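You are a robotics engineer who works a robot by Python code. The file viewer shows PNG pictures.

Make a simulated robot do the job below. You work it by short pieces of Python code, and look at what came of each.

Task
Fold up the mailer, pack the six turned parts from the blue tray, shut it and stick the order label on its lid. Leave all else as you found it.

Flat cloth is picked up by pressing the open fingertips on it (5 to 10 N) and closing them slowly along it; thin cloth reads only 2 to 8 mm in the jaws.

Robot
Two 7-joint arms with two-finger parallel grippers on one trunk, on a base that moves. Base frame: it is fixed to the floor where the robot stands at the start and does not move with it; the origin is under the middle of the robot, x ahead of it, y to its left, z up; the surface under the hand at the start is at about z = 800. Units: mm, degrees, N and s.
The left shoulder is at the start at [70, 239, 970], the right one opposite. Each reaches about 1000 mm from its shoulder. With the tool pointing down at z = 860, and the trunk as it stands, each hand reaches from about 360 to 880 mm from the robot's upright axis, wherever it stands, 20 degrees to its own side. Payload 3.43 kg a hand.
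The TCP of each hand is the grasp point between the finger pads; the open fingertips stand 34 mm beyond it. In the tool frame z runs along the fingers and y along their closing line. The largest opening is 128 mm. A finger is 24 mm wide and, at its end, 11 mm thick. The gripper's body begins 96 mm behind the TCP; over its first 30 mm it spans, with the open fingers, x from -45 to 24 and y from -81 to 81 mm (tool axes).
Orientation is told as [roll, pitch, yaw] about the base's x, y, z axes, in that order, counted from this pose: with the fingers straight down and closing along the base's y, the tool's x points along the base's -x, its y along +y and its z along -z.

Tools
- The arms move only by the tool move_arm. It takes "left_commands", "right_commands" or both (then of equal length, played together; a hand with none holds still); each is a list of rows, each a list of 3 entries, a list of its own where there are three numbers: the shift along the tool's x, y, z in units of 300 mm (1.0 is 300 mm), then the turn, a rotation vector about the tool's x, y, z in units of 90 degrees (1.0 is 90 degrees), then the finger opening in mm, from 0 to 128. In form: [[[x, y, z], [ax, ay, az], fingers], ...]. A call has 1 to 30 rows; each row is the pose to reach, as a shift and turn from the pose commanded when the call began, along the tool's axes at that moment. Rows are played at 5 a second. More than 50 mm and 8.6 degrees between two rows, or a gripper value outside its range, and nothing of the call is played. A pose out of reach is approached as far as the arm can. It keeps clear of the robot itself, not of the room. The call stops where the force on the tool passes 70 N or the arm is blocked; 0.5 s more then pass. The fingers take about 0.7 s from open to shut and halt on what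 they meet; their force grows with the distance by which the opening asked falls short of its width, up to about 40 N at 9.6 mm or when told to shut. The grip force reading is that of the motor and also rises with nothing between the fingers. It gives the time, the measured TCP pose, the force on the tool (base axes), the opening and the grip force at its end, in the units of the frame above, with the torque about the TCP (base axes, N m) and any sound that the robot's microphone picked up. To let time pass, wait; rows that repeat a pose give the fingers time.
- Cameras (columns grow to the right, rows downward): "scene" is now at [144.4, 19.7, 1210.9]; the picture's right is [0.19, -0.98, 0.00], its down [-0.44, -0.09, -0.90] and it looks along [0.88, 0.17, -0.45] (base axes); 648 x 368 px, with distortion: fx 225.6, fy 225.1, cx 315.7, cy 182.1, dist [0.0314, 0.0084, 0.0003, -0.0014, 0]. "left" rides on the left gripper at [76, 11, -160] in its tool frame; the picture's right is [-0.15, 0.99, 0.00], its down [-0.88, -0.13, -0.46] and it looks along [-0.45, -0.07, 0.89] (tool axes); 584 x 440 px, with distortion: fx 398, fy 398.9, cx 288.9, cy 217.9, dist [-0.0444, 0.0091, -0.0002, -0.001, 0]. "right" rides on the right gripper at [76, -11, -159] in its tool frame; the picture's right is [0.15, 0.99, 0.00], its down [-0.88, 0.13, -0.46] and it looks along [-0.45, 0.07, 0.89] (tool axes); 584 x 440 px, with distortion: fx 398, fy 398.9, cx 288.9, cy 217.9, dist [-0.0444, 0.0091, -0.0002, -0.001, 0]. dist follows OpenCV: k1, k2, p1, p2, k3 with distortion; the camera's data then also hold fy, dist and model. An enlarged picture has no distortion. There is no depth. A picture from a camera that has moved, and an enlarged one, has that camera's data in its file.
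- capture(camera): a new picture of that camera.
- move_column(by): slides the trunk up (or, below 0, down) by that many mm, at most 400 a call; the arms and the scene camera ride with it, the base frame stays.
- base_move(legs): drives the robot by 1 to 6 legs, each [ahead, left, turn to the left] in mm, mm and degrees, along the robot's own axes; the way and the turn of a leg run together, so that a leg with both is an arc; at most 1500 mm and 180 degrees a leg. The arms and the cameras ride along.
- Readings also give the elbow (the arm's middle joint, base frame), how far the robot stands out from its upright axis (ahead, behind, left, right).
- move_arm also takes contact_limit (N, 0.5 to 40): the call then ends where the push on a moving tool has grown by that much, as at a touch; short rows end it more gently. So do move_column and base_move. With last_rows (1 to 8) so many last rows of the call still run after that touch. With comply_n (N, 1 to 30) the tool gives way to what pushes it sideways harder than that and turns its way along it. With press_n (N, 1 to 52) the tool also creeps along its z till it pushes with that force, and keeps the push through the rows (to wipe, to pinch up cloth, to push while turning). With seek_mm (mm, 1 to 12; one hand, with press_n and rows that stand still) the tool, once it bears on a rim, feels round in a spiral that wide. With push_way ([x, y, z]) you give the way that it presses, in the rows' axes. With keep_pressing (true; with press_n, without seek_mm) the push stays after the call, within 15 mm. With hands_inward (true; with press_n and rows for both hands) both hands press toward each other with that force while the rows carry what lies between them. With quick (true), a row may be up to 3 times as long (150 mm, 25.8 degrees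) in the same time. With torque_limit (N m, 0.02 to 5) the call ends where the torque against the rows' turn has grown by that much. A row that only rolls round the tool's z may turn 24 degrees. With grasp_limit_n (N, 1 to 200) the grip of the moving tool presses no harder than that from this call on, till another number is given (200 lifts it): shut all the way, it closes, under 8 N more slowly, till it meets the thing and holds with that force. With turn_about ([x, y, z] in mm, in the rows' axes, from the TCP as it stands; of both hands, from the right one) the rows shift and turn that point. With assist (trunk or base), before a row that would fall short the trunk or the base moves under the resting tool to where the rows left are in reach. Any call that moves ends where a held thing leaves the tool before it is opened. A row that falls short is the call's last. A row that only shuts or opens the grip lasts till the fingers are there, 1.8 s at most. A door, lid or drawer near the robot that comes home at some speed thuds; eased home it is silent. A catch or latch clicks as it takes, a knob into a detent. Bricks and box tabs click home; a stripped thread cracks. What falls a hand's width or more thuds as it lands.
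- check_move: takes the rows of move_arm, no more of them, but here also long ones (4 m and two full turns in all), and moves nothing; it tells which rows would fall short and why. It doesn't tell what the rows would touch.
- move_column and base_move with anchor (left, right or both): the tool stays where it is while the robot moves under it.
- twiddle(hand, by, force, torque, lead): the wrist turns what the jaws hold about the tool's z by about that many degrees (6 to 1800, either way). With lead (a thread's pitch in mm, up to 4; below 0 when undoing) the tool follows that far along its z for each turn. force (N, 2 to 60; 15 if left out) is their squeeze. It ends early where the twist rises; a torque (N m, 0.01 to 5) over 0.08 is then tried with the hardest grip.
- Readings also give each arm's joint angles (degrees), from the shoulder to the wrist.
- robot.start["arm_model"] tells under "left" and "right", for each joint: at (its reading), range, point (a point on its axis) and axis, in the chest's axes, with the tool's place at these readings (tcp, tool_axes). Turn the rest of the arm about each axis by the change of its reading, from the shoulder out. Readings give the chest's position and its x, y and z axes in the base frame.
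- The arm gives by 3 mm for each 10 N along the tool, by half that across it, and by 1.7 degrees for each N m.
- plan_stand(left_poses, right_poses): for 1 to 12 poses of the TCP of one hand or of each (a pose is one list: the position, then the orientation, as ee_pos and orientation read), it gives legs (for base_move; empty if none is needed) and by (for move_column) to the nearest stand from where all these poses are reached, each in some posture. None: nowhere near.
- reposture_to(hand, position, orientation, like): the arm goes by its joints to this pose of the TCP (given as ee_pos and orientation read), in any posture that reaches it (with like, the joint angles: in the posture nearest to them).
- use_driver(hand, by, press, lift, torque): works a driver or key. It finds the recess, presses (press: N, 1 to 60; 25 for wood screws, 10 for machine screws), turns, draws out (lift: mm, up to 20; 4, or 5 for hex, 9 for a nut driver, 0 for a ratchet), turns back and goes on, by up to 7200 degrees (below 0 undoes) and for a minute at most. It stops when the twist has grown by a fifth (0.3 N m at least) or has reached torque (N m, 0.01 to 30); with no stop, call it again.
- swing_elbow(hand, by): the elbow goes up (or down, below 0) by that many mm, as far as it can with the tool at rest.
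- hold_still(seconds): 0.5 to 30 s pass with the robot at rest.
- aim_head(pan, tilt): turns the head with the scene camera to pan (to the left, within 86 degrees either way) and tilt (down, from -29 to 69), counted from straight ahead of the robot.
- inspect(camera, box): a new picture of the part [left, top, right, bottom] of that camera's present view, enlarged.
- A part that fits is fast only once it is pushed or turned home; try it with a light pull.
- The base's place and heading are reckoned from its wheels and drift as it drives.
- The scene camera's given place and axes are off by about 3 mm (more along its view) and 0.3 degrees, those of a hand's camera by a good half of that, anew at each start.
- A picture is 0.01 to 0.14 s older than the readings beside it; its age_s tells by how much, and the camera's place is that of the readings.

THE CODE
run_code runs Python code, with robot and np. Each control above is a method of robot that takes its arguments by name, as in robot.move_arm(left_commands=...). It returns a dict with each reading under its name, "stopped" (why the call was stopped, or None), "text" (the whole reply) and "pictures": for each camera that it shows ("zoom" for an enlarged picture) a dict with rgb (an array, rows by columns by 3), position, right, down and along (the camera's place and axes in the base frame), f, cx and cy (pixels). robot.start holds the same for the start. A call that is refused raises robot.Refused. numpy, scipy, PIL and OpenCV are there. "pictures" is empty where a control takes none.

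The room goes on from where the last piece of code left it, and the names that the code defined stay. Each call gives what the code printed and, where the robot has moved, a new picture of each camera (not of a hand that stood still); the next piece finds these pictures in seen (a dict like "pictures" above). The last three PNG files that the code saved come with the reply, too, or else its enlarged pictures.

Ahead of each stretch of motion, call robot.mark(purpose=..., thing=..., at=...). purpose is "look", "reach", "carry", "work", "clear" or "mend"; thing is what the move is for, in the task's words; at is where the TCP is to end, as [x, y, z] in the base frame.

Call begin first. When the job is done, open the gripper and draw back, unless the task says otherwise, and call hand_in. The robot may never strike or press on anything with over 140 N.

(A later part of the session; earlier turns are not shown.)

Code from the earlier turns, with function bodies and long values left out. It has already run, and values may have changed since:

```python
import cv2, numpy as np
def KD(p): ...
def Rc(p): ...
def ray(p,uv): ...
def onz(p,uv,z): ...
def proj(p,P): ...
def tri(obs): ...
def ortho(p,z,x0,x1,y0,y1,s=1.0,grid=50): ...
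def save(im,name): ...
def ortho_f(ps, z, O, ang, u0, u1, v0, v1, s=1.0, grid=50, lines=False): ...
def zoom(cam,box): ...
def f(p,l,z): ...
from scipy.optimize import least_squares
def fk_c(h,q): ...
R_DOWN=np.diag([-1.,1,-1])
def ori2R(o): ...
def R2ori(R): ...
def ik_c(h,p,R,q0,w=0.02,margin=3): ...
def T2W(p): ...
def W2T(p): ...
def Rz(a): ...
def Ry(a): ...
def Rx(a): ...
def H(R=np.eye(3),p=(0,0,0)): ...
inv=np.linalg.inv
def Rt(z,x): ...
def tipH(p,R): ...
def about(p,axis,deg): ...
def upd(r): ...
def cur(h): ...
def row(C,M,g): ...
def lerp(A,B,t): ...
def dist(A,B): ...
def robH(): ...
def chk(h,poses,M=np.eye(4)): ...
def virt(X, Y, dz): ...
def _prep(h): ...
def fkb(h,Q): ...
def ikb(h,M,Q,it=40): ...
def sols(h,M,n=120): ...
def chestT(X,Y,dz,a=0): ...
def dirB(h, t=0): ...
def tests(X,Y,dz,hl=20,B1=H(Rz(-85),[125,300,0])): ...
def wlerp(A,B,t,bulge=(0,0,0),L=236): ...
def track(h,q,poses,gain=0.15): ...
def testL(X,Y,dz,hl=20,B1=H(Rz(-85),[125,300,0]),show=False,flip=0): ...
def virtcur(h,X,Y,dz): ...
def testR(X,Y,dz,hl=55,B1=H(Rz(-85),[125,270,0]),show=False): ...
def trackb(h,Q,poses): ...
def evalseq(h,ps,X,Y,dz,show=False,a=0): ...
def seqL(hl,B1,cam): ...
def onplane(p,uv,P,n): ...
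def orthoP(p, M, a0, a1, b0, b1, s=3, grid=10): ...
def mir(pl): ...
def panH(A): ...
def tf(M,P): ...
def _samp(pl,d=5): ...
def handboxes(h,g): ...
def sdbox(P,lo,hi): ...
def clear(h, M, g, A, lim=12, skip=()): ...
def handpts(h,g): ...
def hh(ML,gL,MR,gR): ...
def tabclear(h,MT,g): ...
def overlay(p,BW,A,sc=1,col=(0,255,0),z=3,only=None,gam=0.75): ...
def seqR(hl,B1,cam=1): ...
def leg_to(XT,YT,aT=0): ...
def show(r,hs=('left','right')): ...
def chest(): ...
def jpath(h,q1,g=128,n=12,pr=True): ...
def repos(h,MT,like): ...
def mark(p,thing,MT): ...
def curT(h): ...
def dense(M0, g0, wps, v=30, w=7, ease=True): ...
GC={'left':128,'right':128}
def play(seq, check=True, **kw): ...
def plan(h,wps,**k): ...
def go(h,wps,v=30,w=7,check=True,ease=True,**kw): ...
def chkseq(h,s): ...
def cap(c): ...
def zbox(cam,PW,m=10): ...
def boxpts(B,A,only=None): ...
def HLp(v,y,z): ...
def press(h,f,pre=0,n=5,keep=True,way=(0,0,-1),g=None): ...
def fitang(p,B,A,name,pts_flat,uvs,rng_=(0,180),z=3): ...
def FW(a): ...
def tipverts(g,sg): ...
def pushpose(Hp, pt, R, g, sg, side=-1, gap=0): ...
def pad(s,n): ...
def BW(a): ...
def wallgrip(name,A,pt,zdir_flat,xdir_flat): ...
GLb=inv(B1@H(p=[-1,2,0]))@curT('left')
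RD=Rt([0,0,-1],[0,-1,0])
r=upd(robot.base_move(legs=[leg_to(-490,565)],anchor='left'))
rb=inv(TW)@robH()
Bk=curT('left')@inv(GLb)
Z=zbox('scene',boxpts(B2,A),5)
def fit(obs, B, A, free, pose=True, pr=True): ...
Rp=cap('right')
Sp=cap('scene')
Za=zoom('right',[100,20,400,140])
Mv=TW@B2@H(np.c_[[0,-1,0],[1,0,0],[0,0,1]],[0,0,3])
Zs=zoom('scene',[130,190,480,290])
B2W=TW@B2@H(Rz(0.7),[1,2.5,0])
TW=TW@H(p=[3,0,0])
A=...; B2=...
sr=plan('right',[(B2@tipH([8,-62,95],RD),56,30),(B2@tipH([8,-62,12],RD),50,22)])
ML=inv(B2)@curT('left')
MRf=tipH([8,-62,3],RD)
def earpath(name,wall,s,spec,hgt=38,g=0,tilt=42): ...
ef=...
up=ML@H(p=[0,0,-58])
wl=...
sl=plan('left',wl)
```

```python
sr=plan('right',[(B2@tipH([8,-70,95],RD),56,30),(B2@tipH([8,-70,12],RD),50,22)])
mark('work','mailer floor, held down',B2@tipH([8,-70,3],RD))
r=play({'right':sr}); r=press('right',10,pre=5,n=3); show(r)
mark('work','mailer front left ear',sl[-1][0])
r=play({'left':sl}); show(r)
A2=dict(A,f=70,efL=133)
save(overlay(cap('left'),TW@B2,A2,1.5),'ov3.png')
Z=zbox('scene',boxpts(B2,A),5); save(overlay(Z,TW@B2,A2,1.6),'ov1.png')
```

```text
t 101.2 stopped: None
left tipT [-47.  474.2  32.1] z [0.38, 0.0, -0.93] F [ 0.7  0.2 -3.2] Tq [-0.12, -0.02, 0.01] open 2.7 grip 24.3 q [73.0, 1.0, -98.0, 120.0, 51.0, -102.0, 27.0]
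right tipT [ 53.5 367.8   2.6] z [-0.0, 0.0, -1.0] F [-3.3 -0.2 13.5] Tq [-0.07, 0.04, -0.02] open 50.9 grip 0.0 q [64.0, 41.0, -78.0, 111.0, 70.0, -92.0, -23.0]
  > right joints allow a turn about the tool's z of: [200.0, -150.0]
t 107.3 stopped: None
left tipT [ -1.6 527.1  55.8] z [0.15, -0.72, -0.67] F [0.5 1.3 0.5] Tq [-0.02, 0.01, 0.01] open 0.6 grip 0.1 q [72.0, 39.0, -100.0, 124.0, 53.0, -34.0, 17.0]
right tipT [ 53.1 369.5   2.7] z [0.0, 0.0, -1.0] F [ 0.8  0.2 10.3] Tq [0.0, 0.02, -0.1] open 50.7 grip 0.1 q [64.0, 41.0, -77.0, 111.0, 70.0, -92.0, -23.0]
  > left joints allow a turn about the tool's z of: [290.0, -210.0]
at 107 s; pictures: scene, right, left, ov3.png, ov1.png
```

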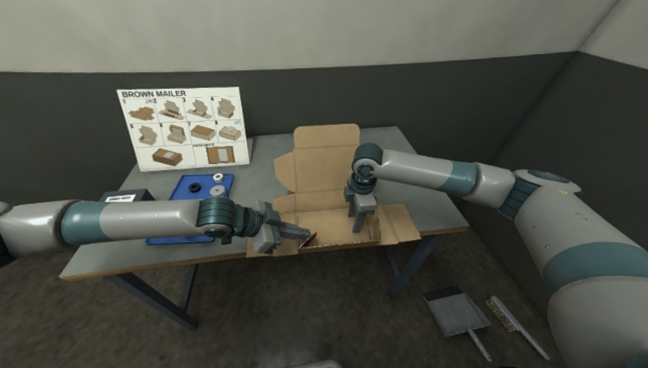

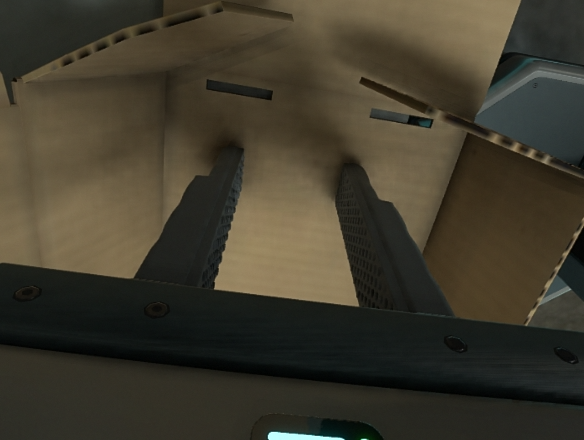

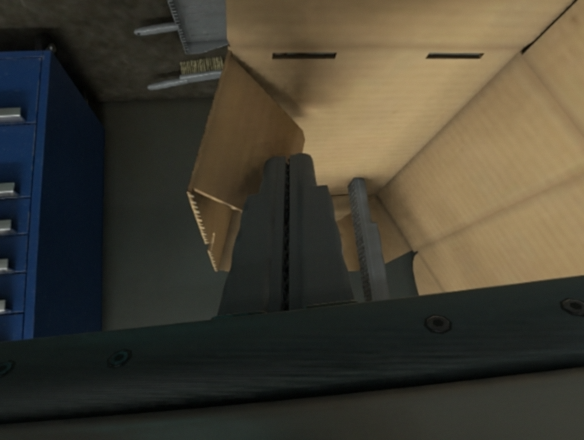

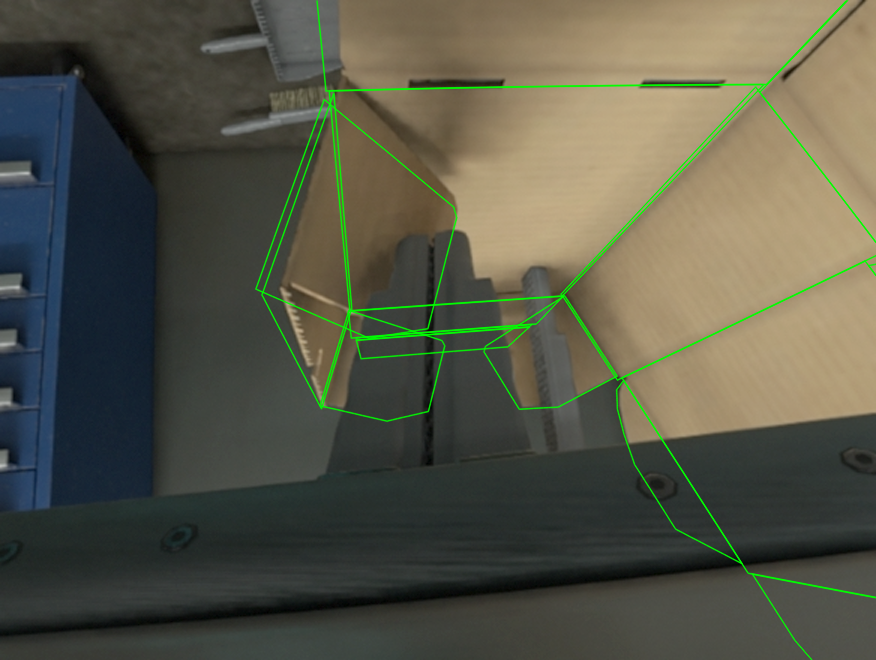

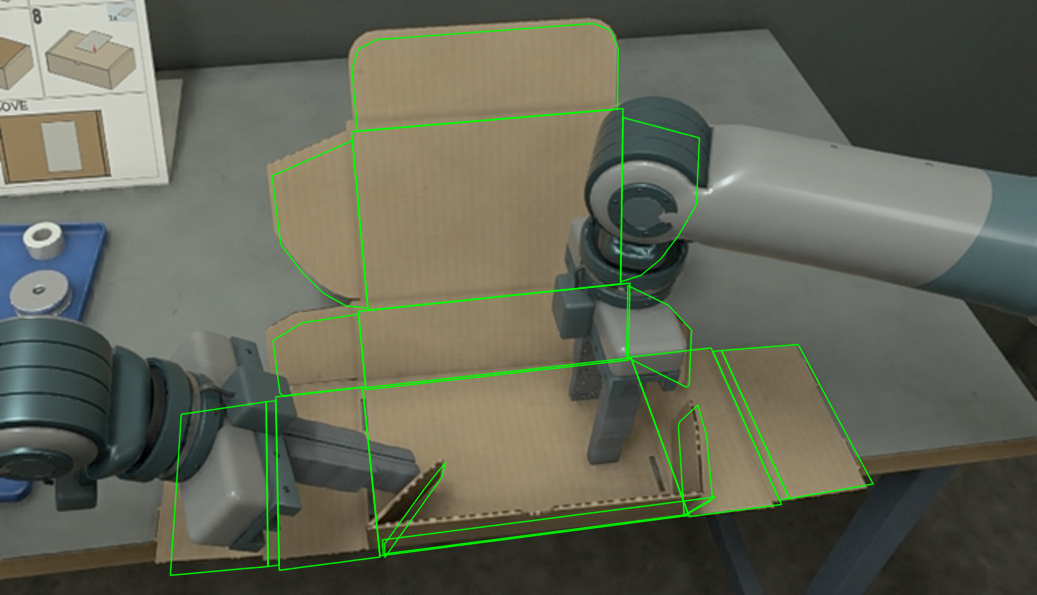

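```python
Lp=cap('left'); Rp=cap('right')
B2,A2=fit([(Rp,'base',(55.5,-110.8,3),(207,87)),(Rp,'base',(24.7,-110.8,3),(272,95)),(Rp,'base',(-24.7,-110.8,3),(370,113)),(Rp,'base',(-55.5,-110.8,3),(432,123)),
   (Lp,'base',(-55.5,110.8,3),(273,56)),(Lp,'base',(-24.7,110.8,3),(336,56)),(Lp,'base',(24.7,110.8,3),(427,56)),(Lp,'base',(55.5,110.8,3),(482,56)),
   (Lp,'efL',(-146.5,114.5,1.5),(191,191)),(Lp,'efL',(-82,186,1.5),(304,137)),(Lp,'b',(149,-114.5,3),(414,252))],B2,A2,['f','efL','b'])
A=dict(A,efL=78,f=68,b=65)
MRf=inv(B2)@curT('right'); ML=inv(B2)@curT('left')
eb=earpath('ebL','b',1,[(0,65,46,-104,15),(10,68,48,-104,0),(35,73,52,-102,0),(60,75,52,-100,0),(85,76,52,-98,0),(105,76,52,-98,0),(121,75,52,-100,0),(134,74,52,-102,0)],tilt=38)
for M,A2 in eb: print(np.round(M[:3,3]+34*M[:3,2]),clear('left',M,0,A2,18),hh(M,0,MRf,50),tabclear('left',B2@M,0))
wl=[(B2@H(p=[8,0,0])@ML@H(p=[0,0,-50]),0,22),(B2@tipH([30,195,95],Rt(dirB(-90,40),[0,0,-1])),0),(B2@tipH([118,205,50],eb[0][0][:3,:3]),0),(B2@eb[0][0],0,16)]+[(B2@M,0,13,5) for M,_ in eb[1:]]
sl=plan('left',wl); print(len(sl))
for M,g in sl[:17]: print(np.round((inv(B2)@M)[:3,3]),round(g),clear('left',inv(B2)@M,g,A,14))
print(chkseq('left',sl))
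trayT=lambda M,g: round(float(sdbox(tf(M,handpts('left',g)),[45,800,0],[380,1015,28]).min()))
print([trayT(M,g) for M,g in sl])
```

```text
B [ 46.4 441.8] -1.0 {'f': 73.0, 'efL': 139.8, 'b': 63.4} res [-1.4  1.1 -1.9  4.   0.6  3.6 -1.1  4.4  1.2  4.8 -1.   4.5 -1.   4.6 -3.4  5.   1.3 -2.3  0.3  2.  -0.3 -0.5]
[121. 160.  23.] [('ebL', 'tip-', 11.9)] 211 13.3
[ 98. 165.  34.] [('ebL', 'tip-', -0.0)] 205 24.3
[ 71. 166.  43.] [('ebL', 'tip-', 0.3)] 200 33.4
[ 49. 152.  48.] [('ebL', 'tip-', 0.7)] 185 38.8
[ 36. 128.  51.] [('ebL', 'tip+', 0.1)] 163 41.3
[ 34. 112.  51.] [('ebL', 'tip+', 1.0), ('dL', 'body', 8.9)] 149 41.8
[37. 98. 51.] [('ebL', 'tip+', 0.3), ('dL', 'body', -0.6)] 136 41.9
[43. 87. 51.] [('ebL', 'tip+', 0.9), ('dL', 'body', -9.5)] 127 41.2
26
[-55. 117.  86.] 0 [('efL', 'tip-', -4.2)]
[-55. 133. 101.] 0 [('efL', 'tip-', -3.7)]
[-50. 150. 112.] 0 [('efL', 'tip-', 3.2)]
[-28. 169. 114.] 0 []
[ -6. 189. 115.] 0 []
[ 16. 208. 116.] 0 []
[ 39. 222. 112.] 0 []
[ 66. 225.  99.] 0 []
[ 92. 228.  87.] 0 []
[119. 230.  74.] 0 []
[125. 220.  64.] 0 [('ebL', 'tip-', 6.5)]
[126. 207.  56.] 0 [('ebL', 'tip-', 7.3)]
[127. 194.  48.] 0 [('ebL', 'tip-', 10.3)]
[122. 187.  46.] 0 [('ebL', 'tip-', 6.0)]
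[110. 190.  52.] 0 [('ebL', 'tip-', -4.9)]
[ 99. 191.  57.] 0 [('ebL', 'tip+', -6.6)]
[ 86. 192.  61.] 0 [('ebL', 'tip+', -3.0)]
every row is in reach
[116, 120, 122, 110, 108, 107, 102, 87, 73, 58, 48, 40, 32, 30, 36, 41, 45, 48, 51, 53, 56, 60, 66, 74, 82, 85]
at 107 s; pictures: scene
```

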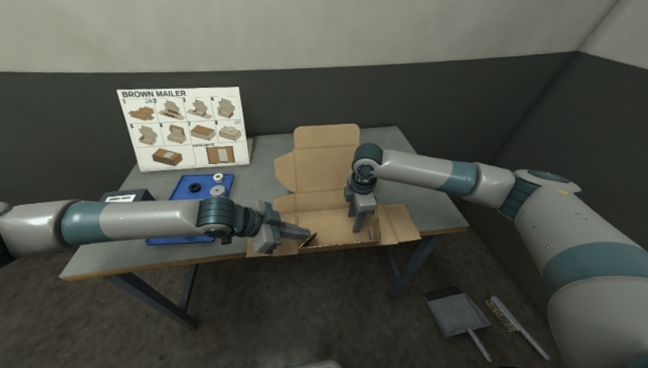

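```python
def earpath(name,wall,s,spec,hgt=38,g=0):
    out=[]
    for al,th,r_,hd,gap,tilt in spec:
        A2=dict(A); A2[wall]=th; A2[name]=al; Rr=Rt(dirB(hd,tilt),[0,0,-1])
        out.append((pushpose(panH(A2)[name],(s*(76.5+hgt),114.5+r_),Rr,g,0,gap=gap),A2))
    return out
eb=earpath('ebL','b',1,[(0,64,48,-104,16,40),(10,68,49,-104,0,40),(35,73,52,-101,0,38),(60,75,52,-96,0,36),(85,76,52,-90,0,34),(105,76,52,-85,0,33),(121,75,52,-83,0,32),(133,74,52,-82,0,32)])
for M,A2 in eb: print(np.round(M[:3,3]+34*M[:3,2]),clear('left',M,0,A2,18))
wl=[(B2@H(p=[8,0,0])@ML@H(p=[0,0,-50]),0,22),(B2@tipH([40,200,90],Rt(dirB(-92,41),[0,0,-1])),0),(B2@tipH([124,212,52],eb[0][0][:3,:3]),0,28),(B2@eb[0][0],0,16)]+[(B2@M,0,13,5) for M,_ in eb[1:]]
sl=plan('left',wl); print(len(sl),[clear('left',inv(B2)@M,g,A,12) for M,g in sl[3:15]],min(trayT(M,g) for M,g in sl))
r=upd(robot.hold_still(seconds=4))
mark('work','mailer back left ear',sl[-1][0])
r=play({'left':sl}); show(r)
A2=dict(A,b=74,ebL=133)
save(overlay(cap('left'),TW@B2,A2,1.5),'ov3.png')
Z=zbox('scene',boxpts(B2,A),5); save(overlay(Z,TW@B2,A2,1.6),'ov1.png')
```

```text
[122. 162.  22.] [('ebL', 'tip-', 12.1)]
[ 98. 166.  34.] [('ebL', 'tip-', 0.2)]
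[ 71. 166.  43.] [('ebL', 'tip-', 0.2)]
[ 49. 152.  48.] [('ebL', 'tip-', 0.7)]
[ 36. 128.  51.] [('ebL', 'tip-', 0.5)]
[ 35. 110.  51.] [('ebL', 'tip+', 0.8)]
[38. 96. 51.] [('ebL', 'tip+', 1.0)]
[44. 87. 50.] [('ebL', 'tip+', 0.6)]
27 [[], [], [], [], [], [], [], [], [('ebL', 'tip-', 10.1)], [('ebL', 'tip-', 11.1)], [], [('ebL', 'tip-', 4.8)]] 36
t 117.4 stopped: None
left tipT [ 91.6 526.9  49.5] z [0.11, -0.84, -0.53] F [0.2 1.2 0.1] Tq [0.0, 0.0, 0.03] open 0.6 grip 0.2 q [75.0, 37.0, -104.0, 102.0, 112.0, -17.0, -46.0]
right tipT [ 53.6 369.    2.7] z [0.0, 0.0, -1.0] F [-0.8  0.1  8.1] Tq [-0.0, 0.06, 0.11] open 50.7 grip 0.1 q [64.0, 41.0, -77.0, 111.0, 70.0, -92.0, -23.0]
  > left joints allow a turn about the tool's z of: [130.0, -260.0]
at 117 s; pictures: scene, left, ov3.png, ov1.png
```

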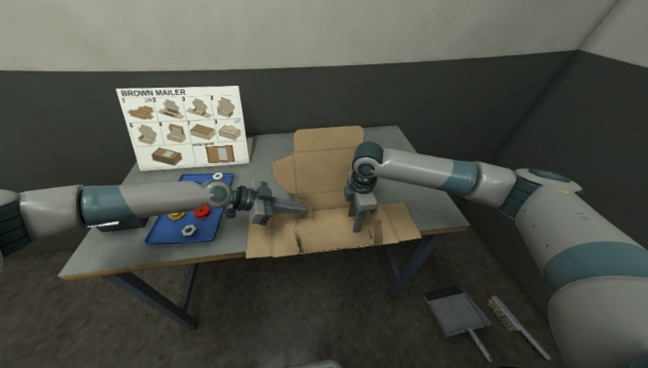

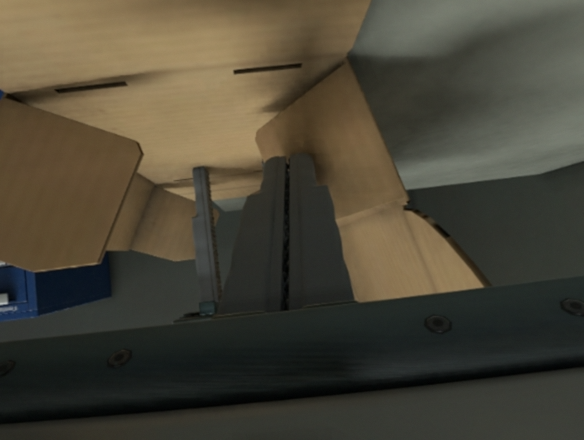

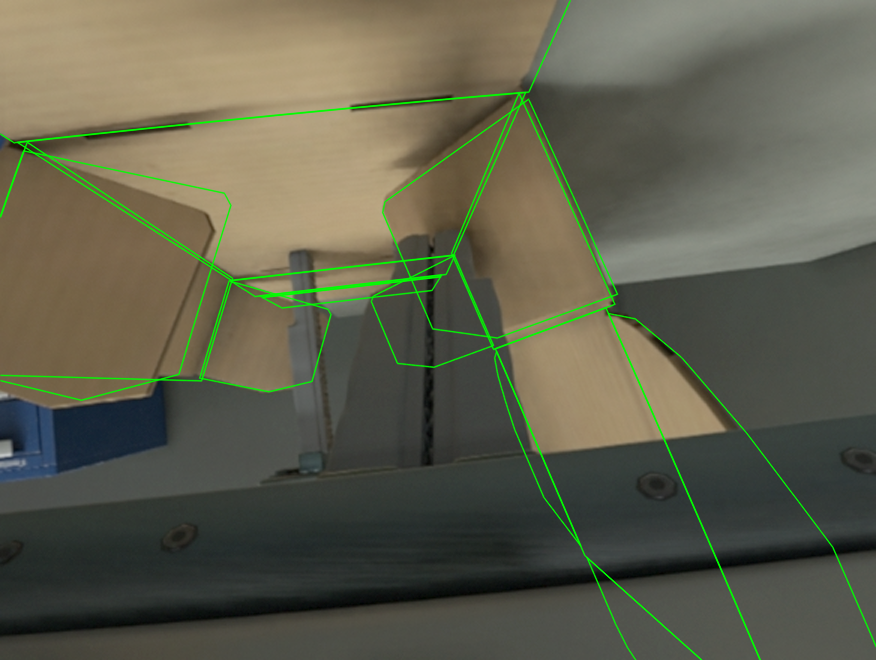

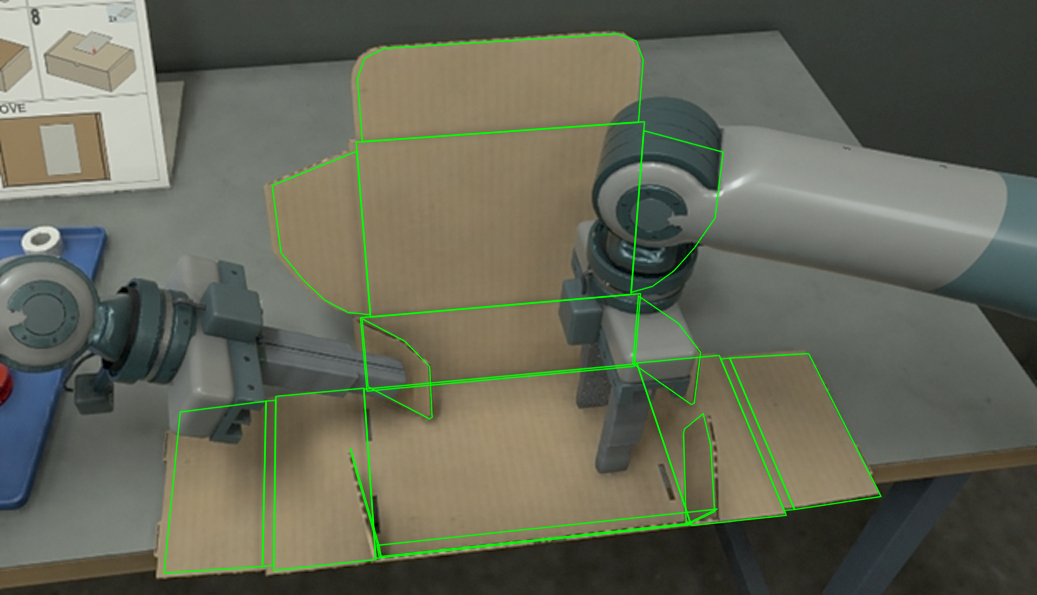

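```python
A=dict(A,f=62,b=64,ebL=78,efL=78,efR=78,ebR=64)
ML=inv(B2)@curT('left'); MR=inv(B2)@curT('right')
RU=Rt(dirB(-18,16),[-1,0,-1])
UND=tipH([-57,246,-22],RU); print('tip X', tf(B2@UND,tipverts(0,0))[:,0].max(), tf(B2@UND,tipverts(0,0))[:,2])
wl=[(B2@H(p=[-6,0,0])@ML@H(p=[0,0,-70]),0,24),(B2@tipH([-40,215,70],Rt(dirB(-55,32),[-.6,.3,-1])),0),(B2@tipH([-100,243,15],Rt(dirB(-25,20),[-1,0,-1])),0),(B2@tipH([-95,246,-20],RU),0,18),(B2@UND,0,14)]
sl=plan('left',wl)
OVE=tipH([0,-130,104],RD)
wr=[(B2@tipH([5,-72,85],RD),70,25),(B2@tipH([2,-90,108],RD),90,20),(B2@OVE,106,20)]
sr=[(curT('right'),50)]*4+plan('right',wr)
n=max(len(sl),len(sr)); print(len(sl),len(sr))
for (ML,gl),(MR,gr) in zip(pad(sl,n),pad(sr,n)):
    print(np.round((inv(B2)@ML)[:3,3]),clear('left',inv(B2)@ML,gl,A,12),tabclear('left',ML,gl),trayT(ML,gl),clear('right',inv(B2)@MR,gr,A,14,['base']))
print(robot.check_move(left_commands=[row(cur('left'),TW@M,g) for M,g in pad(sl,n)],right_commands=[row(cur('right'),TW@M,g) for M,g in pad(sr,n)])['text'])
```

```text
tip X 0.42769837490106255 [ -8.8 -13.8 -30.2 -35.2]
19 12
[ 37. 124.  74.] [('ebL', 'tip+', -6.6)] 45.5 60 []
[ 32. 144.  86.] [('ebL', 'tip+', -6.8)] 58.0 59 []
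[ 27. 164.  99.] [('ebL', 'tip+', 4.0)] 70.4 64 []
[ 17. 180. 103.] [] 74.6 66 []
[  2. 192. 100.] [] 71.2 63 []
[-14. 204.  97.] [] 67.8 76 []
[-29. 216.  94.] [] 64.3 90 []
[-44. 228.  91.] [] 60.7 89 []
[-59. 239.  86.] [] 55.7 98 []
[-74. 243.  73.] [] 44.1 109 []
[-89. 247.  61.] [] 35.8 125 []
[-104.  250.   48.] [] 35.1 129 []
[-119.  254.   35.] [] 41.1 131 []
[-129.  256.   21.] [] 43.4 132 []
[-127.  256.    3.] [] 38.4 130 []
[-123.  256.  -11.] [] 34.0 127 []
[-109.  256.  -12.] [('iL', 'tip-', 8.3)] 20.1 119 []
[-95. 256. -12.] [('iL', 'tip-', 4.9)] 6.2 112 []
[-88. 256. -13.] [('iL', 'tip-', 3.4)] -0.7 109 []
every row is in reach
at 117 s; pictures: scene
```

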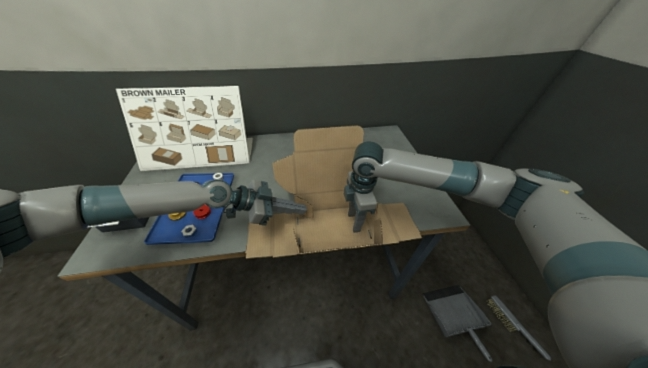

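```python
RU=Rt(dirB(-8,13),[-1,0,-1])
UND=tipH([-61,246,-22],RU); print('tip X', tf(B2@UND,tipverts(0,0))[:,0].max())
wl[-2]=(B2@tipH([-95,246,-20],RU),0,18); wl[-1]=(B2@UND,0,14)
sl=plan('left',wl)
r=upd(robot.hold_still(seconds=4))
mark('reach','mailer left side flap and right ears',B2@UND)
r=play({'left':sl,'right':sr}); show(r)
Rp=cap('right'); Lp=cap('left')
save(overlay(Rp,TW@B2,A,1.5),'ov2.png'); save(overlay(Lp,TW@B2,A,1.5),'ov3.png')
Z=zbox('scene',boxpts(B2,A),5); save(overlay(Z,TW@B2,A,1.6),'ov1.png')
```

```text
tip X -5.930924591369681
t 126.1 stopped: None
left tipT [ -9.7 689.9 -22.9] z [0.96, -0.15, -0.23] F [-0.2 -0.5 -0.1] Tq [0.0, 0.0, -0.01] open 0.6 grip 0.1 q [-12.0, 29.0, -45.0, 126.0, -55.0, -46.0, 75.0]
right tipT [ 43.4 312.2  98.3] z [-0.0, -0.0, -1.0] F [ 0.1  0.2 -0.1] Tq [-0.02, 0.01, -0.03] open 105.6 grip 0.0 q [70.0, 49.0, -71.0, 116.0, 80.0, -99.0, -24.0]
  > left joints allow a turn about the tool's z of: [300.0, -180.0]
  > right joints allow a turn about the tool's z of: [200.0, -150.0]
at 126 s; pictures: scene, right, left, ov2.png, ov3.png, ov1.png
```

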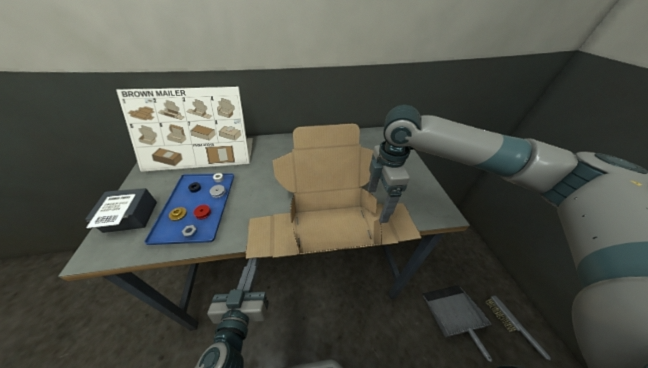

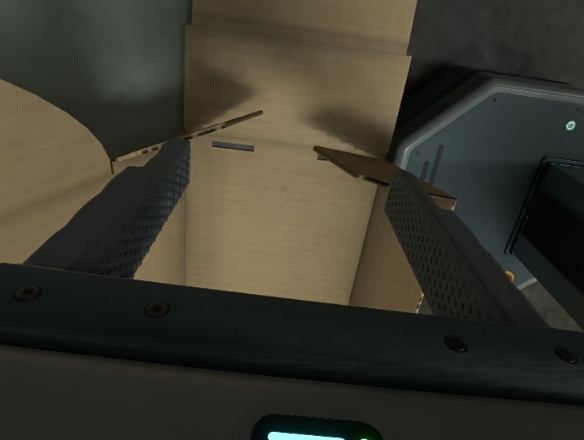

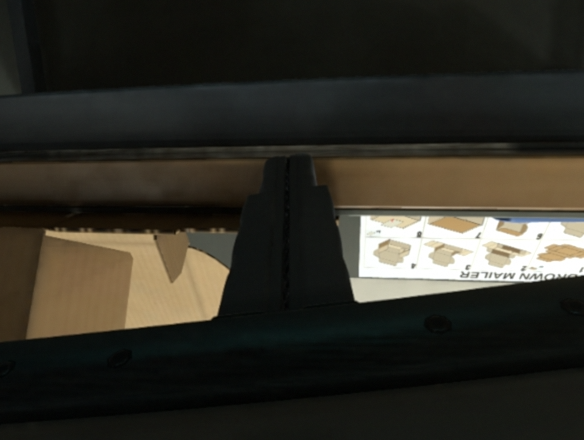

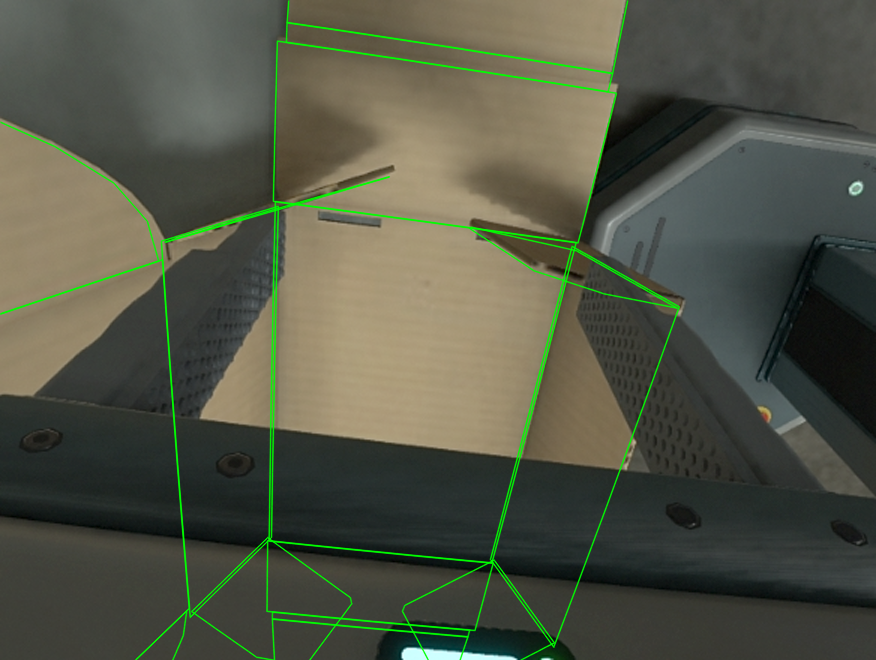

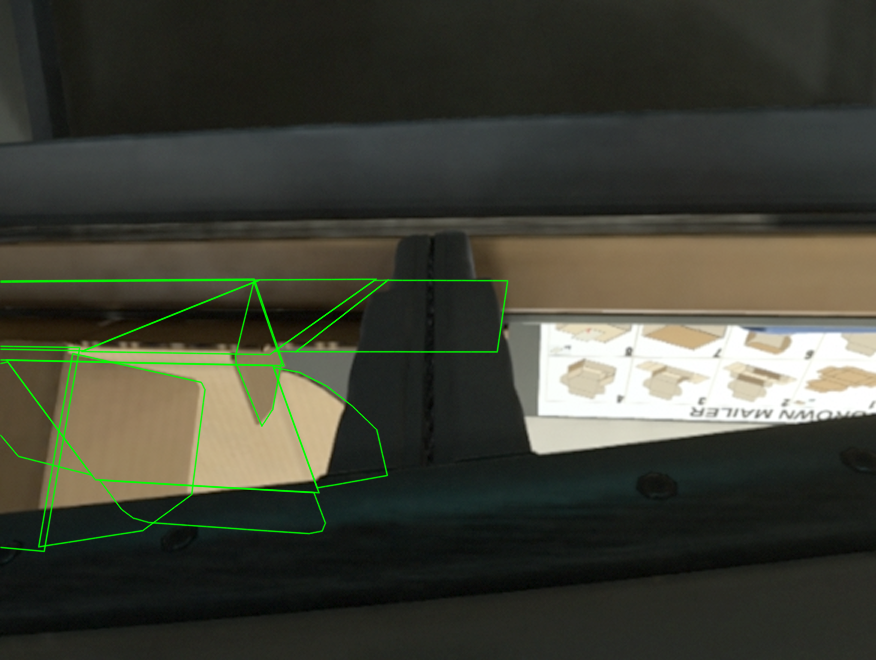

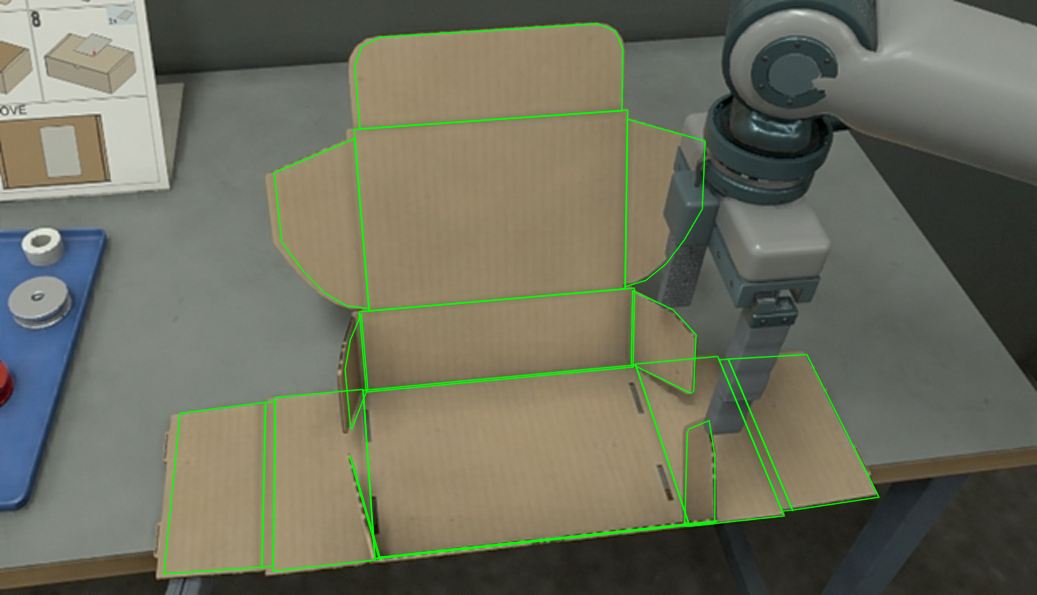

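```python
Za=zoom('right',[90,20,480,230]); save(Za['rgb'],'a.png')
BR,AR=fit([(Rp,'base',(55.5,-110.8,3),(212,144)),(Rp,'base',(24.7,-110.8,3),(254,149)),(Rp,'oR',(77.5,-190,3),(185,25)),(Rp,'oR',(-77.5,-190,3),(411,57)),
   (Rp,'ebR',(82,-186,1.5),(262,112)),(Rp,'ebR',(146.5,-114.5,1.5),(116,160)),(Rp,'efR',(-82,-186,1.5),(315,148)),(Rp,'efR',(-146.5,-114.5,1.5),(455,200))],B2,A,['b','ebR','f','efR'])
for th in (None,70,78,85,88,91):
    A2=dict(AR) if th is None else dict(AR,f=th,b=th); Hs=panH(A2)
    print(th,'front',tf(Hs['efR'],[(-144,-160,1.5),(-141.6,-164.5,1.5),(-130,-186,1.5)]).round(1).tolist(),'back',tf(Hs['ebR'],[(144,-161,1.5),(141.9,-165,1.5),(131,-186,1.5)]).round(1).tolist())
```

```text
B [ 44.3 440.1] -0.5 {'b': 67.6, 'ebR': 63.8, 'f': 61.8, 'efR': 78.5} res [ 0.2  0.3 -0.9  0.4 -0.3  0.4  0.6  0.9  0.9 -0.3 -0.4 -0.4 -0.2 -0.1  0.1 -1. ]
None front [[-69.1, -123.6, 82.1], [-64.1, -124.5, 82.0], [-40.0, -128.8, 81.8]] back [[63.7, -135.0, 79.8], [59.5, -136.8, 79.2], [38.0, -146.1, 76.3]]
70 front [[-57.7, -123.6, 80.2], [-52.7, -124.5, 79.4], [-29.0, -128.8, 75.7]] back [[60.4, -135.0, 79.2], [56.3, -136.8, 78.5], [34.8, -146.1, 74.7]]
78 front [[-46.9, -123.6, 76.8], [-42.1, -124.5, 75.4], [-19.1, -128.8, 68.4]] back [[49.7, -135.0, 76.2], [45.8, -136.8, 74.9], [25.1, -146.1, 68.1]]
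85 front [[-38.0, -123.6, 72.6], [-33.4, -124.5, 70.6], [-11.4, -128.8, 60.9]] back [[40.8, -135.0, 72.4], [37.1, -136.8, 70.6], [17.3, -146.1, 61.4]]
88 front [[-34.3, -123.6, 70.5], [-29.8, -124.5, 68.3], [-8.4, -128.8, 57.4]] back [[37.2, -135.0, 70.4], [33.5, -136.8, 68.4], [14.3, -146.1, 58.2]]
91 front [[-30.7, -123.6, 68.2], [-26.4, -124.5, 65.7], [-5.5, -128.8, 53.8]] back [[33.6, -135.0, 68.3], [30.0, -136.8, 66.1], [11.4, -146.1, 54.9]]
at 126 s; pictures: a.png
```

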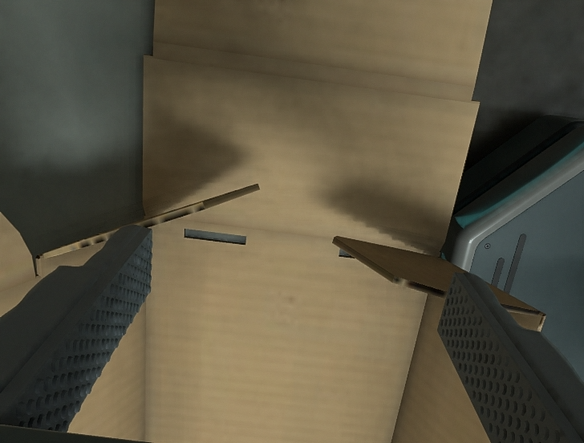

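```python
RDy=Rz(-6)@RD
def EP(c,z): return BR@tipH([c,-131,z],RDy)
spec=[(-2.3,104,86,6),(-2.3,104,81.8,2.5),(-0.5,98,80.4,1.2),(1.6,89,78.6,1.4),(2.2,70,74.6,1.6),(1.8,52,70.3,1.8),(1.4,43,68,1.8)]
s=[]; Mp,gp=curT('right'),106
for c,g,z,st in spec:
    M=EP(c,z); n=max(1,int(np.ceil(max(abs(M[2,3]-Mp[2,3])/st,abs(g-gp)/7))))
    s+=[(lerp(Mp,M,t),gp+(g-gp)*t) for t in np.linspace(0,1,n+1)[1:]]; Mp,gp=M,g
print(len(s))
mark('work','mailer right ears, held down',s[-1][0])
r=play({'right':s}); show(r,['right'])
A2=dict(AR,f=88,b=86)
Rp=cap('right'); save(overlay(Rp,TW@BR,A2,1.5),'ov2.png')
Z=zbox('scene',boxpts(B2,A2),5); save(overlay(Z,TW@B2,dict(A2,efL=78,ebL=76),1.6),'ov1.png')
```

```text
17
t 129.6 stopped: None
right tipT [ 45.4 307.7  71.8] z [0.01, 0.0, -1.0] F [1.8 0.1 5.3] Tq [0.01, 0.07, -0.05] open 43.3 grip 0.1 q [68.0, 50.0, -72.0, 116.0, 77.0, -96.0, -20.0]
  > right joints allow a turn about the tool's z of: [190.0, -150.0]
at 130 s; pictures: scene, right, ov2.png, ov1.png
```

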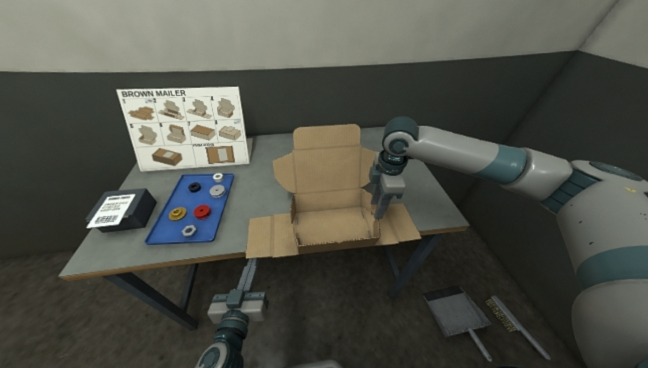

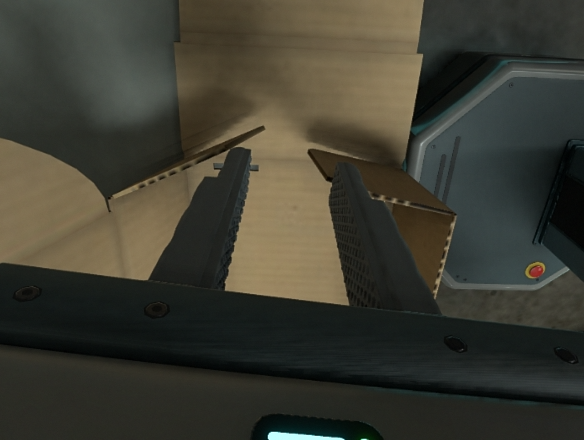

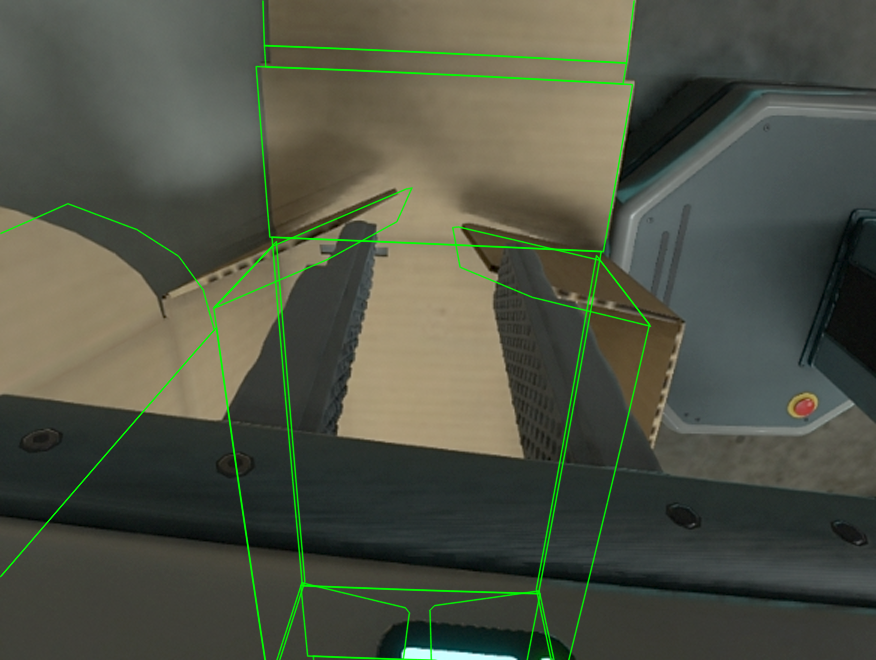

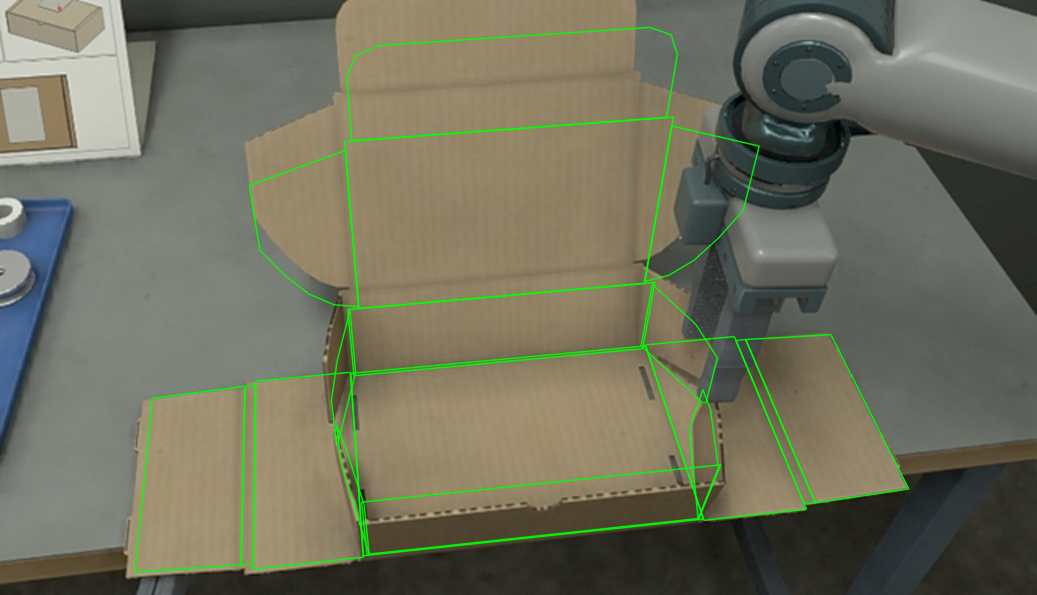

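```python
Za=zoom('right',[90,90,480,260]); save(np.clip((Za['rgb']/255.)**0.6*255,0,255).astype(np.uint8),'a.png')
BR2,AR2=fit([(Rp,'base',(55.5,-110.8,3),(213,166)),(Rp,'base',(24.7,-110.8,3),(259,168)),(Rp,'oR',(77.5,-190,3),(174,42)),(Rp,'oR',(-77.5,-190,3),(422,54)),
   (Rp,'ebR',(82,-186,1.5),(264,128)),(Rp,'ebR',(146.5,-114.5,1.5),(110,196)),(Rp,'efR',(-82,-186,1.5),(308,151)),(Rp,'efR',(-146.5,-114.5,1.5),(454,214))],BR,AR,['b','ebR','f','efR'])
Hs=panH(AR2); print('front',tf(Hs['efR'],[(-144,-160,1.5),(-130,-186,1.5)]).round(1).tolist(),'back',tf(Hs['ebR'],[(144,-161,1.5),(131,-186,1.5)]).round(1).tolist())
M=inv(BR2)@curT('right'); print(tf(M,tipverts(43,1)),tf(M,tipverts(43,-1)))
Zs=zoom('scene',[355,185,405,235]); save(np.clip((Zs['rgb']/255.)**0.6*255,0,255).astype(np.uint8),'b.png')
```

```text
B [ 42.8 439.2] -0.5 {'b': 68.8, 'ebR': 63.5, 'f': 79.9, 'efR': 77.6} res [ 0.6  0.3 -1.4  0.1 -1.3  0.4  1.9  0.7  0.5 -0.2 -0.3 -0.  -0.  -0.  -0.  -0.7]
front [[-44.6, -124.3, 75.7], [-17.1, -129.9, 66.4]] back [[62.2, -135.3, 79.5], [36.6, -146.4, 75.5]]
[[ -16.5 -117.9   71.7]
 [ -26.9 -116.8   71.7]
 [ -18.9 -140.8   71.7]
 [ -29.3 -139.7   71.6]] [[  26.3 -122.3   71.9]
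 [  36.7 -123.4   72. ]
 [  23.9 -145.2   71.9]
 [  34.4 -146.3   71.9]]
at 130 s; pictures: a.png, b.png
```

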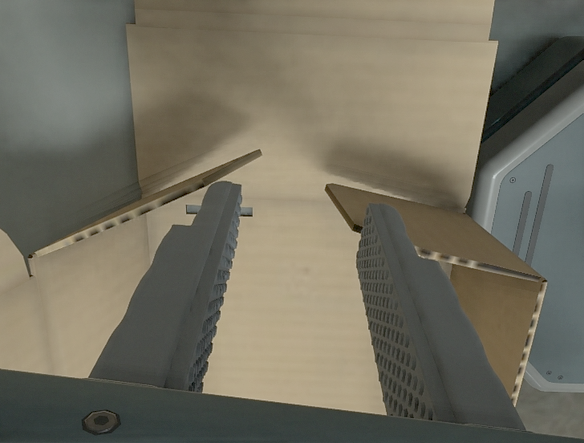

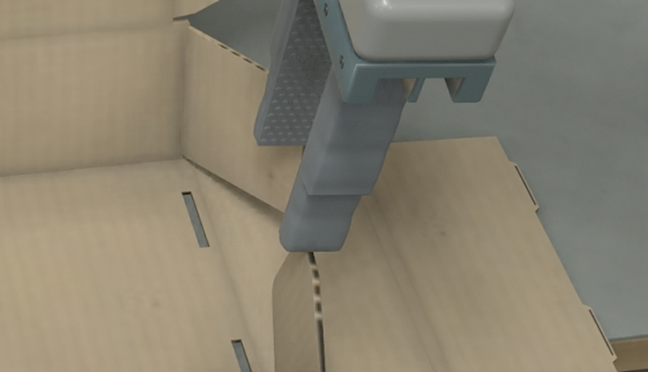

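```python
def two(Pf,Pb,B):
    Pf=np.array(Pf,float);Pb=np.array(Pb,float); y=Pf-Pb; L=np.linalg.norm(y); y/=L
    z=np.array([0,0,-1.]); z-=y*(z@y); z/=np.linalg.norm(z)
    return B@tipH((Pf+Pb)/2,np.c_[np.cross(y,z),y,z]),L-21
print(M[:3,:3].round(2)); print(two((-28.1,-128.3,71.7),(35.5,-134.9,71.9),np.eye(4))[0].round(2))
F0=(-28.1,-128.3,71.7)
spec=[(F0,(32.5,-134.5,78),3),(F0,(34,-134.7,84.5),3),(F0,(48,-136,85.5),3),(F0,(61,-137.3,84),3),(F0,(61,-137.3,77),4)]
def mk(spec,B,M0,g0):
    s=[];Mp,gp=M0,g0
    for a,b,n in spec:
        M_,g=two(a,b,B); s+=[(lerp(Mp,M_,t),gp+(g-gp)*t) for t in np.linspace(0,1,n+1)[1:]]; Mp,gp=M_,g
    return s
s=mk(spec,BR2,curT('right'),43)
print([ (round(g),np.round(dist(a,b),1).tolist()) for (a,_),(b,g) in zip(s[:-1],s[1:])])
mark('mend','mailer back right ear',s[-1][0])
r=play({'right':s}); show(r,['right'])
M=inv(BR2)@curT('right'); print(tf(M,tipverts(GC['right'],1)),tf(M,tipverts(GC['right'],-1)))
Rp=cap('right'); save(overlay(Rp,TW@BR2,AR2,1.5),'ov2.png')
Zs=zoom('scene',[355,180,405,230]); save(np.clip((Zs['rgb']/255.)**0.6*255,0,255).astype(np.uint8),'b.png')
```

```text
[[-0.1 -1.   0. ]
 [-1.   0.1  0. ]
 [-0.  -0.  -1. ]]
[[  -0.1   -1.     0.     3.6]
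 [  -1.     0.1   -0.  -131.6]
 [   0.    -0.    -1.   105.8]
 [   0.     0.     0.     1. ]]
[(41, [1.9, 1.9]), (40, [1.9, 1.9]), (41, [1.3, 1.9]), (42, [1.3, 1.9]), (43, [1.3, 1.9]), (47, [2.6, 0.5]), (52, [2.6, 0.5]), (57, [2.6, 0.5]), (61, [2.7, 0.8]), (65, [2.7, 0.8]), (69, [2.7, 0.8]), (69, [1.0, 1.1]), (69, [1.0, 1.1]), (69, [1.0, 1.1]), (69, [1.0, 1.1])]
t 133.4 stopped: None
right tipT [ 57.3 306.9  77.2] z [0.07, -0.02, -1.0] F [-2.3 -3.3 13.1] Tq [-0.2, -0.4, -0.14] open 69.0 grip 0.1 q [69.0, 50.0, -73.0, 117.0, 74.0, -95.0, -19.0]
  > right joints allow a turn about the tool's z of: [200.0, -150.0]
[[ -17.2 -117.2   74.5]
 [ -27.6 -116.1   73.7]
 [ -19.7 -140.    74.7]
 [ -30.1 -138.9   74. ]] [[  50.9 -124.4   79.7]
 [  61.3 -125.5   80.4]
 [  48.5 -147.3   79.9]
 [  58.9 -148.4   80.7]]
at 133 s; pictures: scene, right, ov2.png, b.png
```

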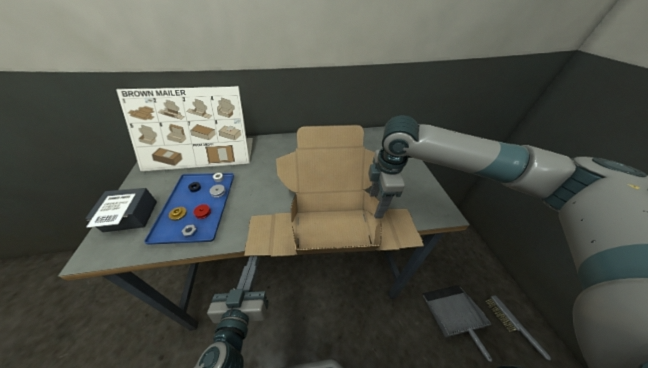

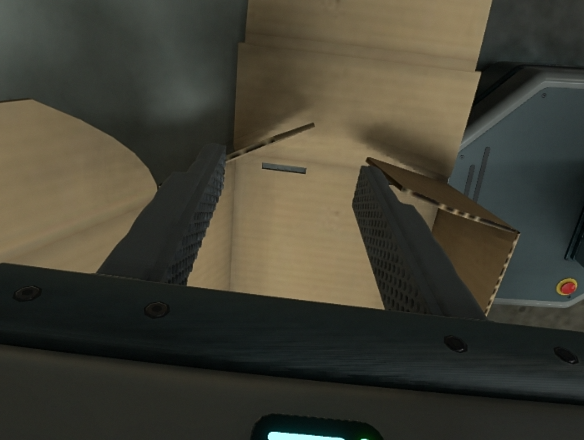

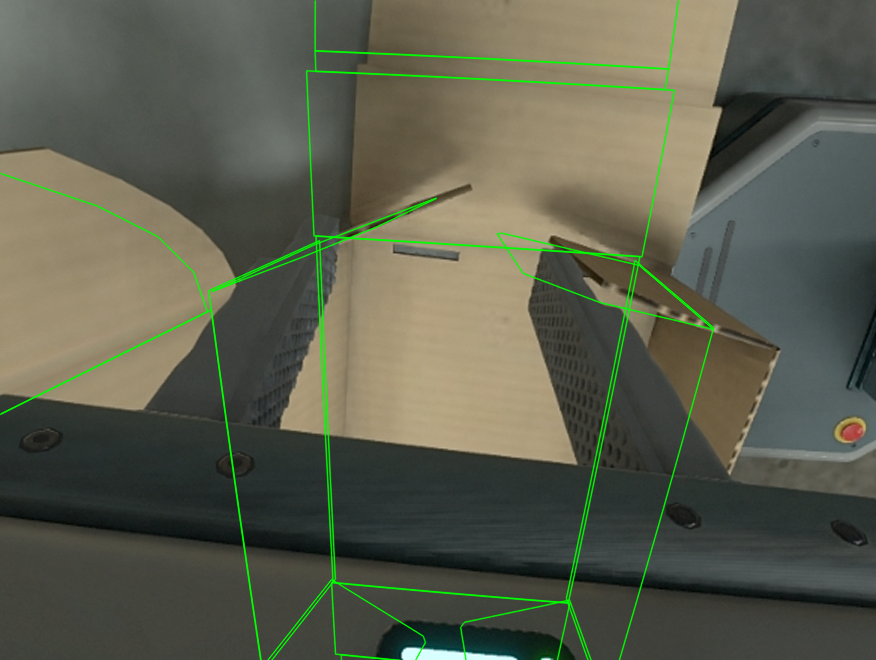

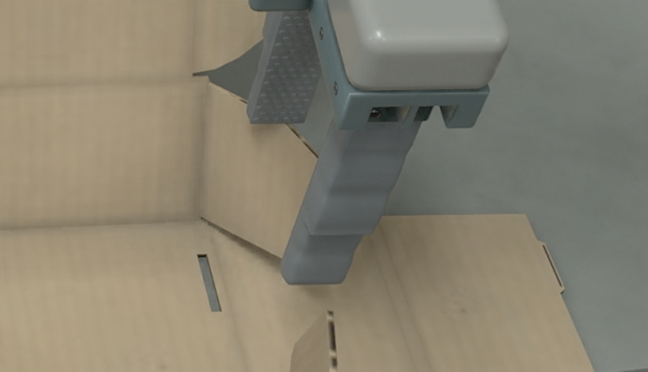

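```python
Za=zoom('right',[200,30,540,330]); save(np.clip((Za['rgb']/255.)**0.7*255,0,255).astype(np.uint8),'a.png')
BR3,AR3=fit([(Rp,'base',(55.5,-110.8,3),(262,165)),(Rp,'base',(24.7,-110.8,3),(306,171)),(Rp,'oR',(77.5,-190,3),(238,43)),(Rp,'oR',(-77.5,-190,3),(481,71)),
   (Rp,'ebR',(82,-186,1.5),(314,125)),(Rp,'ebR',(131,-186,1.5),(268,140)),(Rp,'efR',(-82,-186,1.5),(367,159)),(Rp,'efR',(-146.5,-114.5,1.5),(518,231))],BR2,AR2,['b','ebR','f','efR'])
AR3.update(efL=78,ebL=76)
Hs=panH(AR3); print('front',tf(Hs['efR'],[(-144,-160,1.5),(-130,-186,1.5)]).round(1).tolist(),'back',tf(Hs['ebR'],[(144,-161,1.5),(131,-186,1.5)]).round(1).tolist())
M=inv(BR3)@curT('right'); print(tf(M,tipverts(GC['right'],1)),tf(M,tipverts(GC['right'],-1)))
Z=zbox('scene',boxpts(BR3,AR3),8); save(overlay(Z,TW@BR3,AR3,1.6),'ov1.png')
save(overlay(Rp,TW@BR3,AR3,1.5),'ov2.png')
```

```text
B [ 32.8 440.4] -4.0 {'b': 63.3, 'ebR': 59.6, 'f': 72.0, 'efR': 75.5} res [ 0.8  0.5 -0.4 -0.2 -0.3 -0.4  0.5  1.4 -0.7  0.3  0.3 -0.2 -0.4 -0.2  0.2 -1.1]
front [[-55.5, -125.9, 79.3], [-27.3, -132.4, 73.8]] back [[70.9, -138.0, 79.8], [45.8, -150.7, 77.9]]
[[   0.1 -118.5   74.5]
 [ -10.3 -118.    73.7]
 [  -0.9 -141.4   74.7]
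 [ -11.4 -141.    74. ]] [[  68.6 -121.5   79.7]
 [  79.  -121.9   80.4]
 [  67.5 -144.4   79.9]
 [  78.  -144.9   80.7]]
at 133 s; pictures: a.png, ov1.png, ov2.png
```

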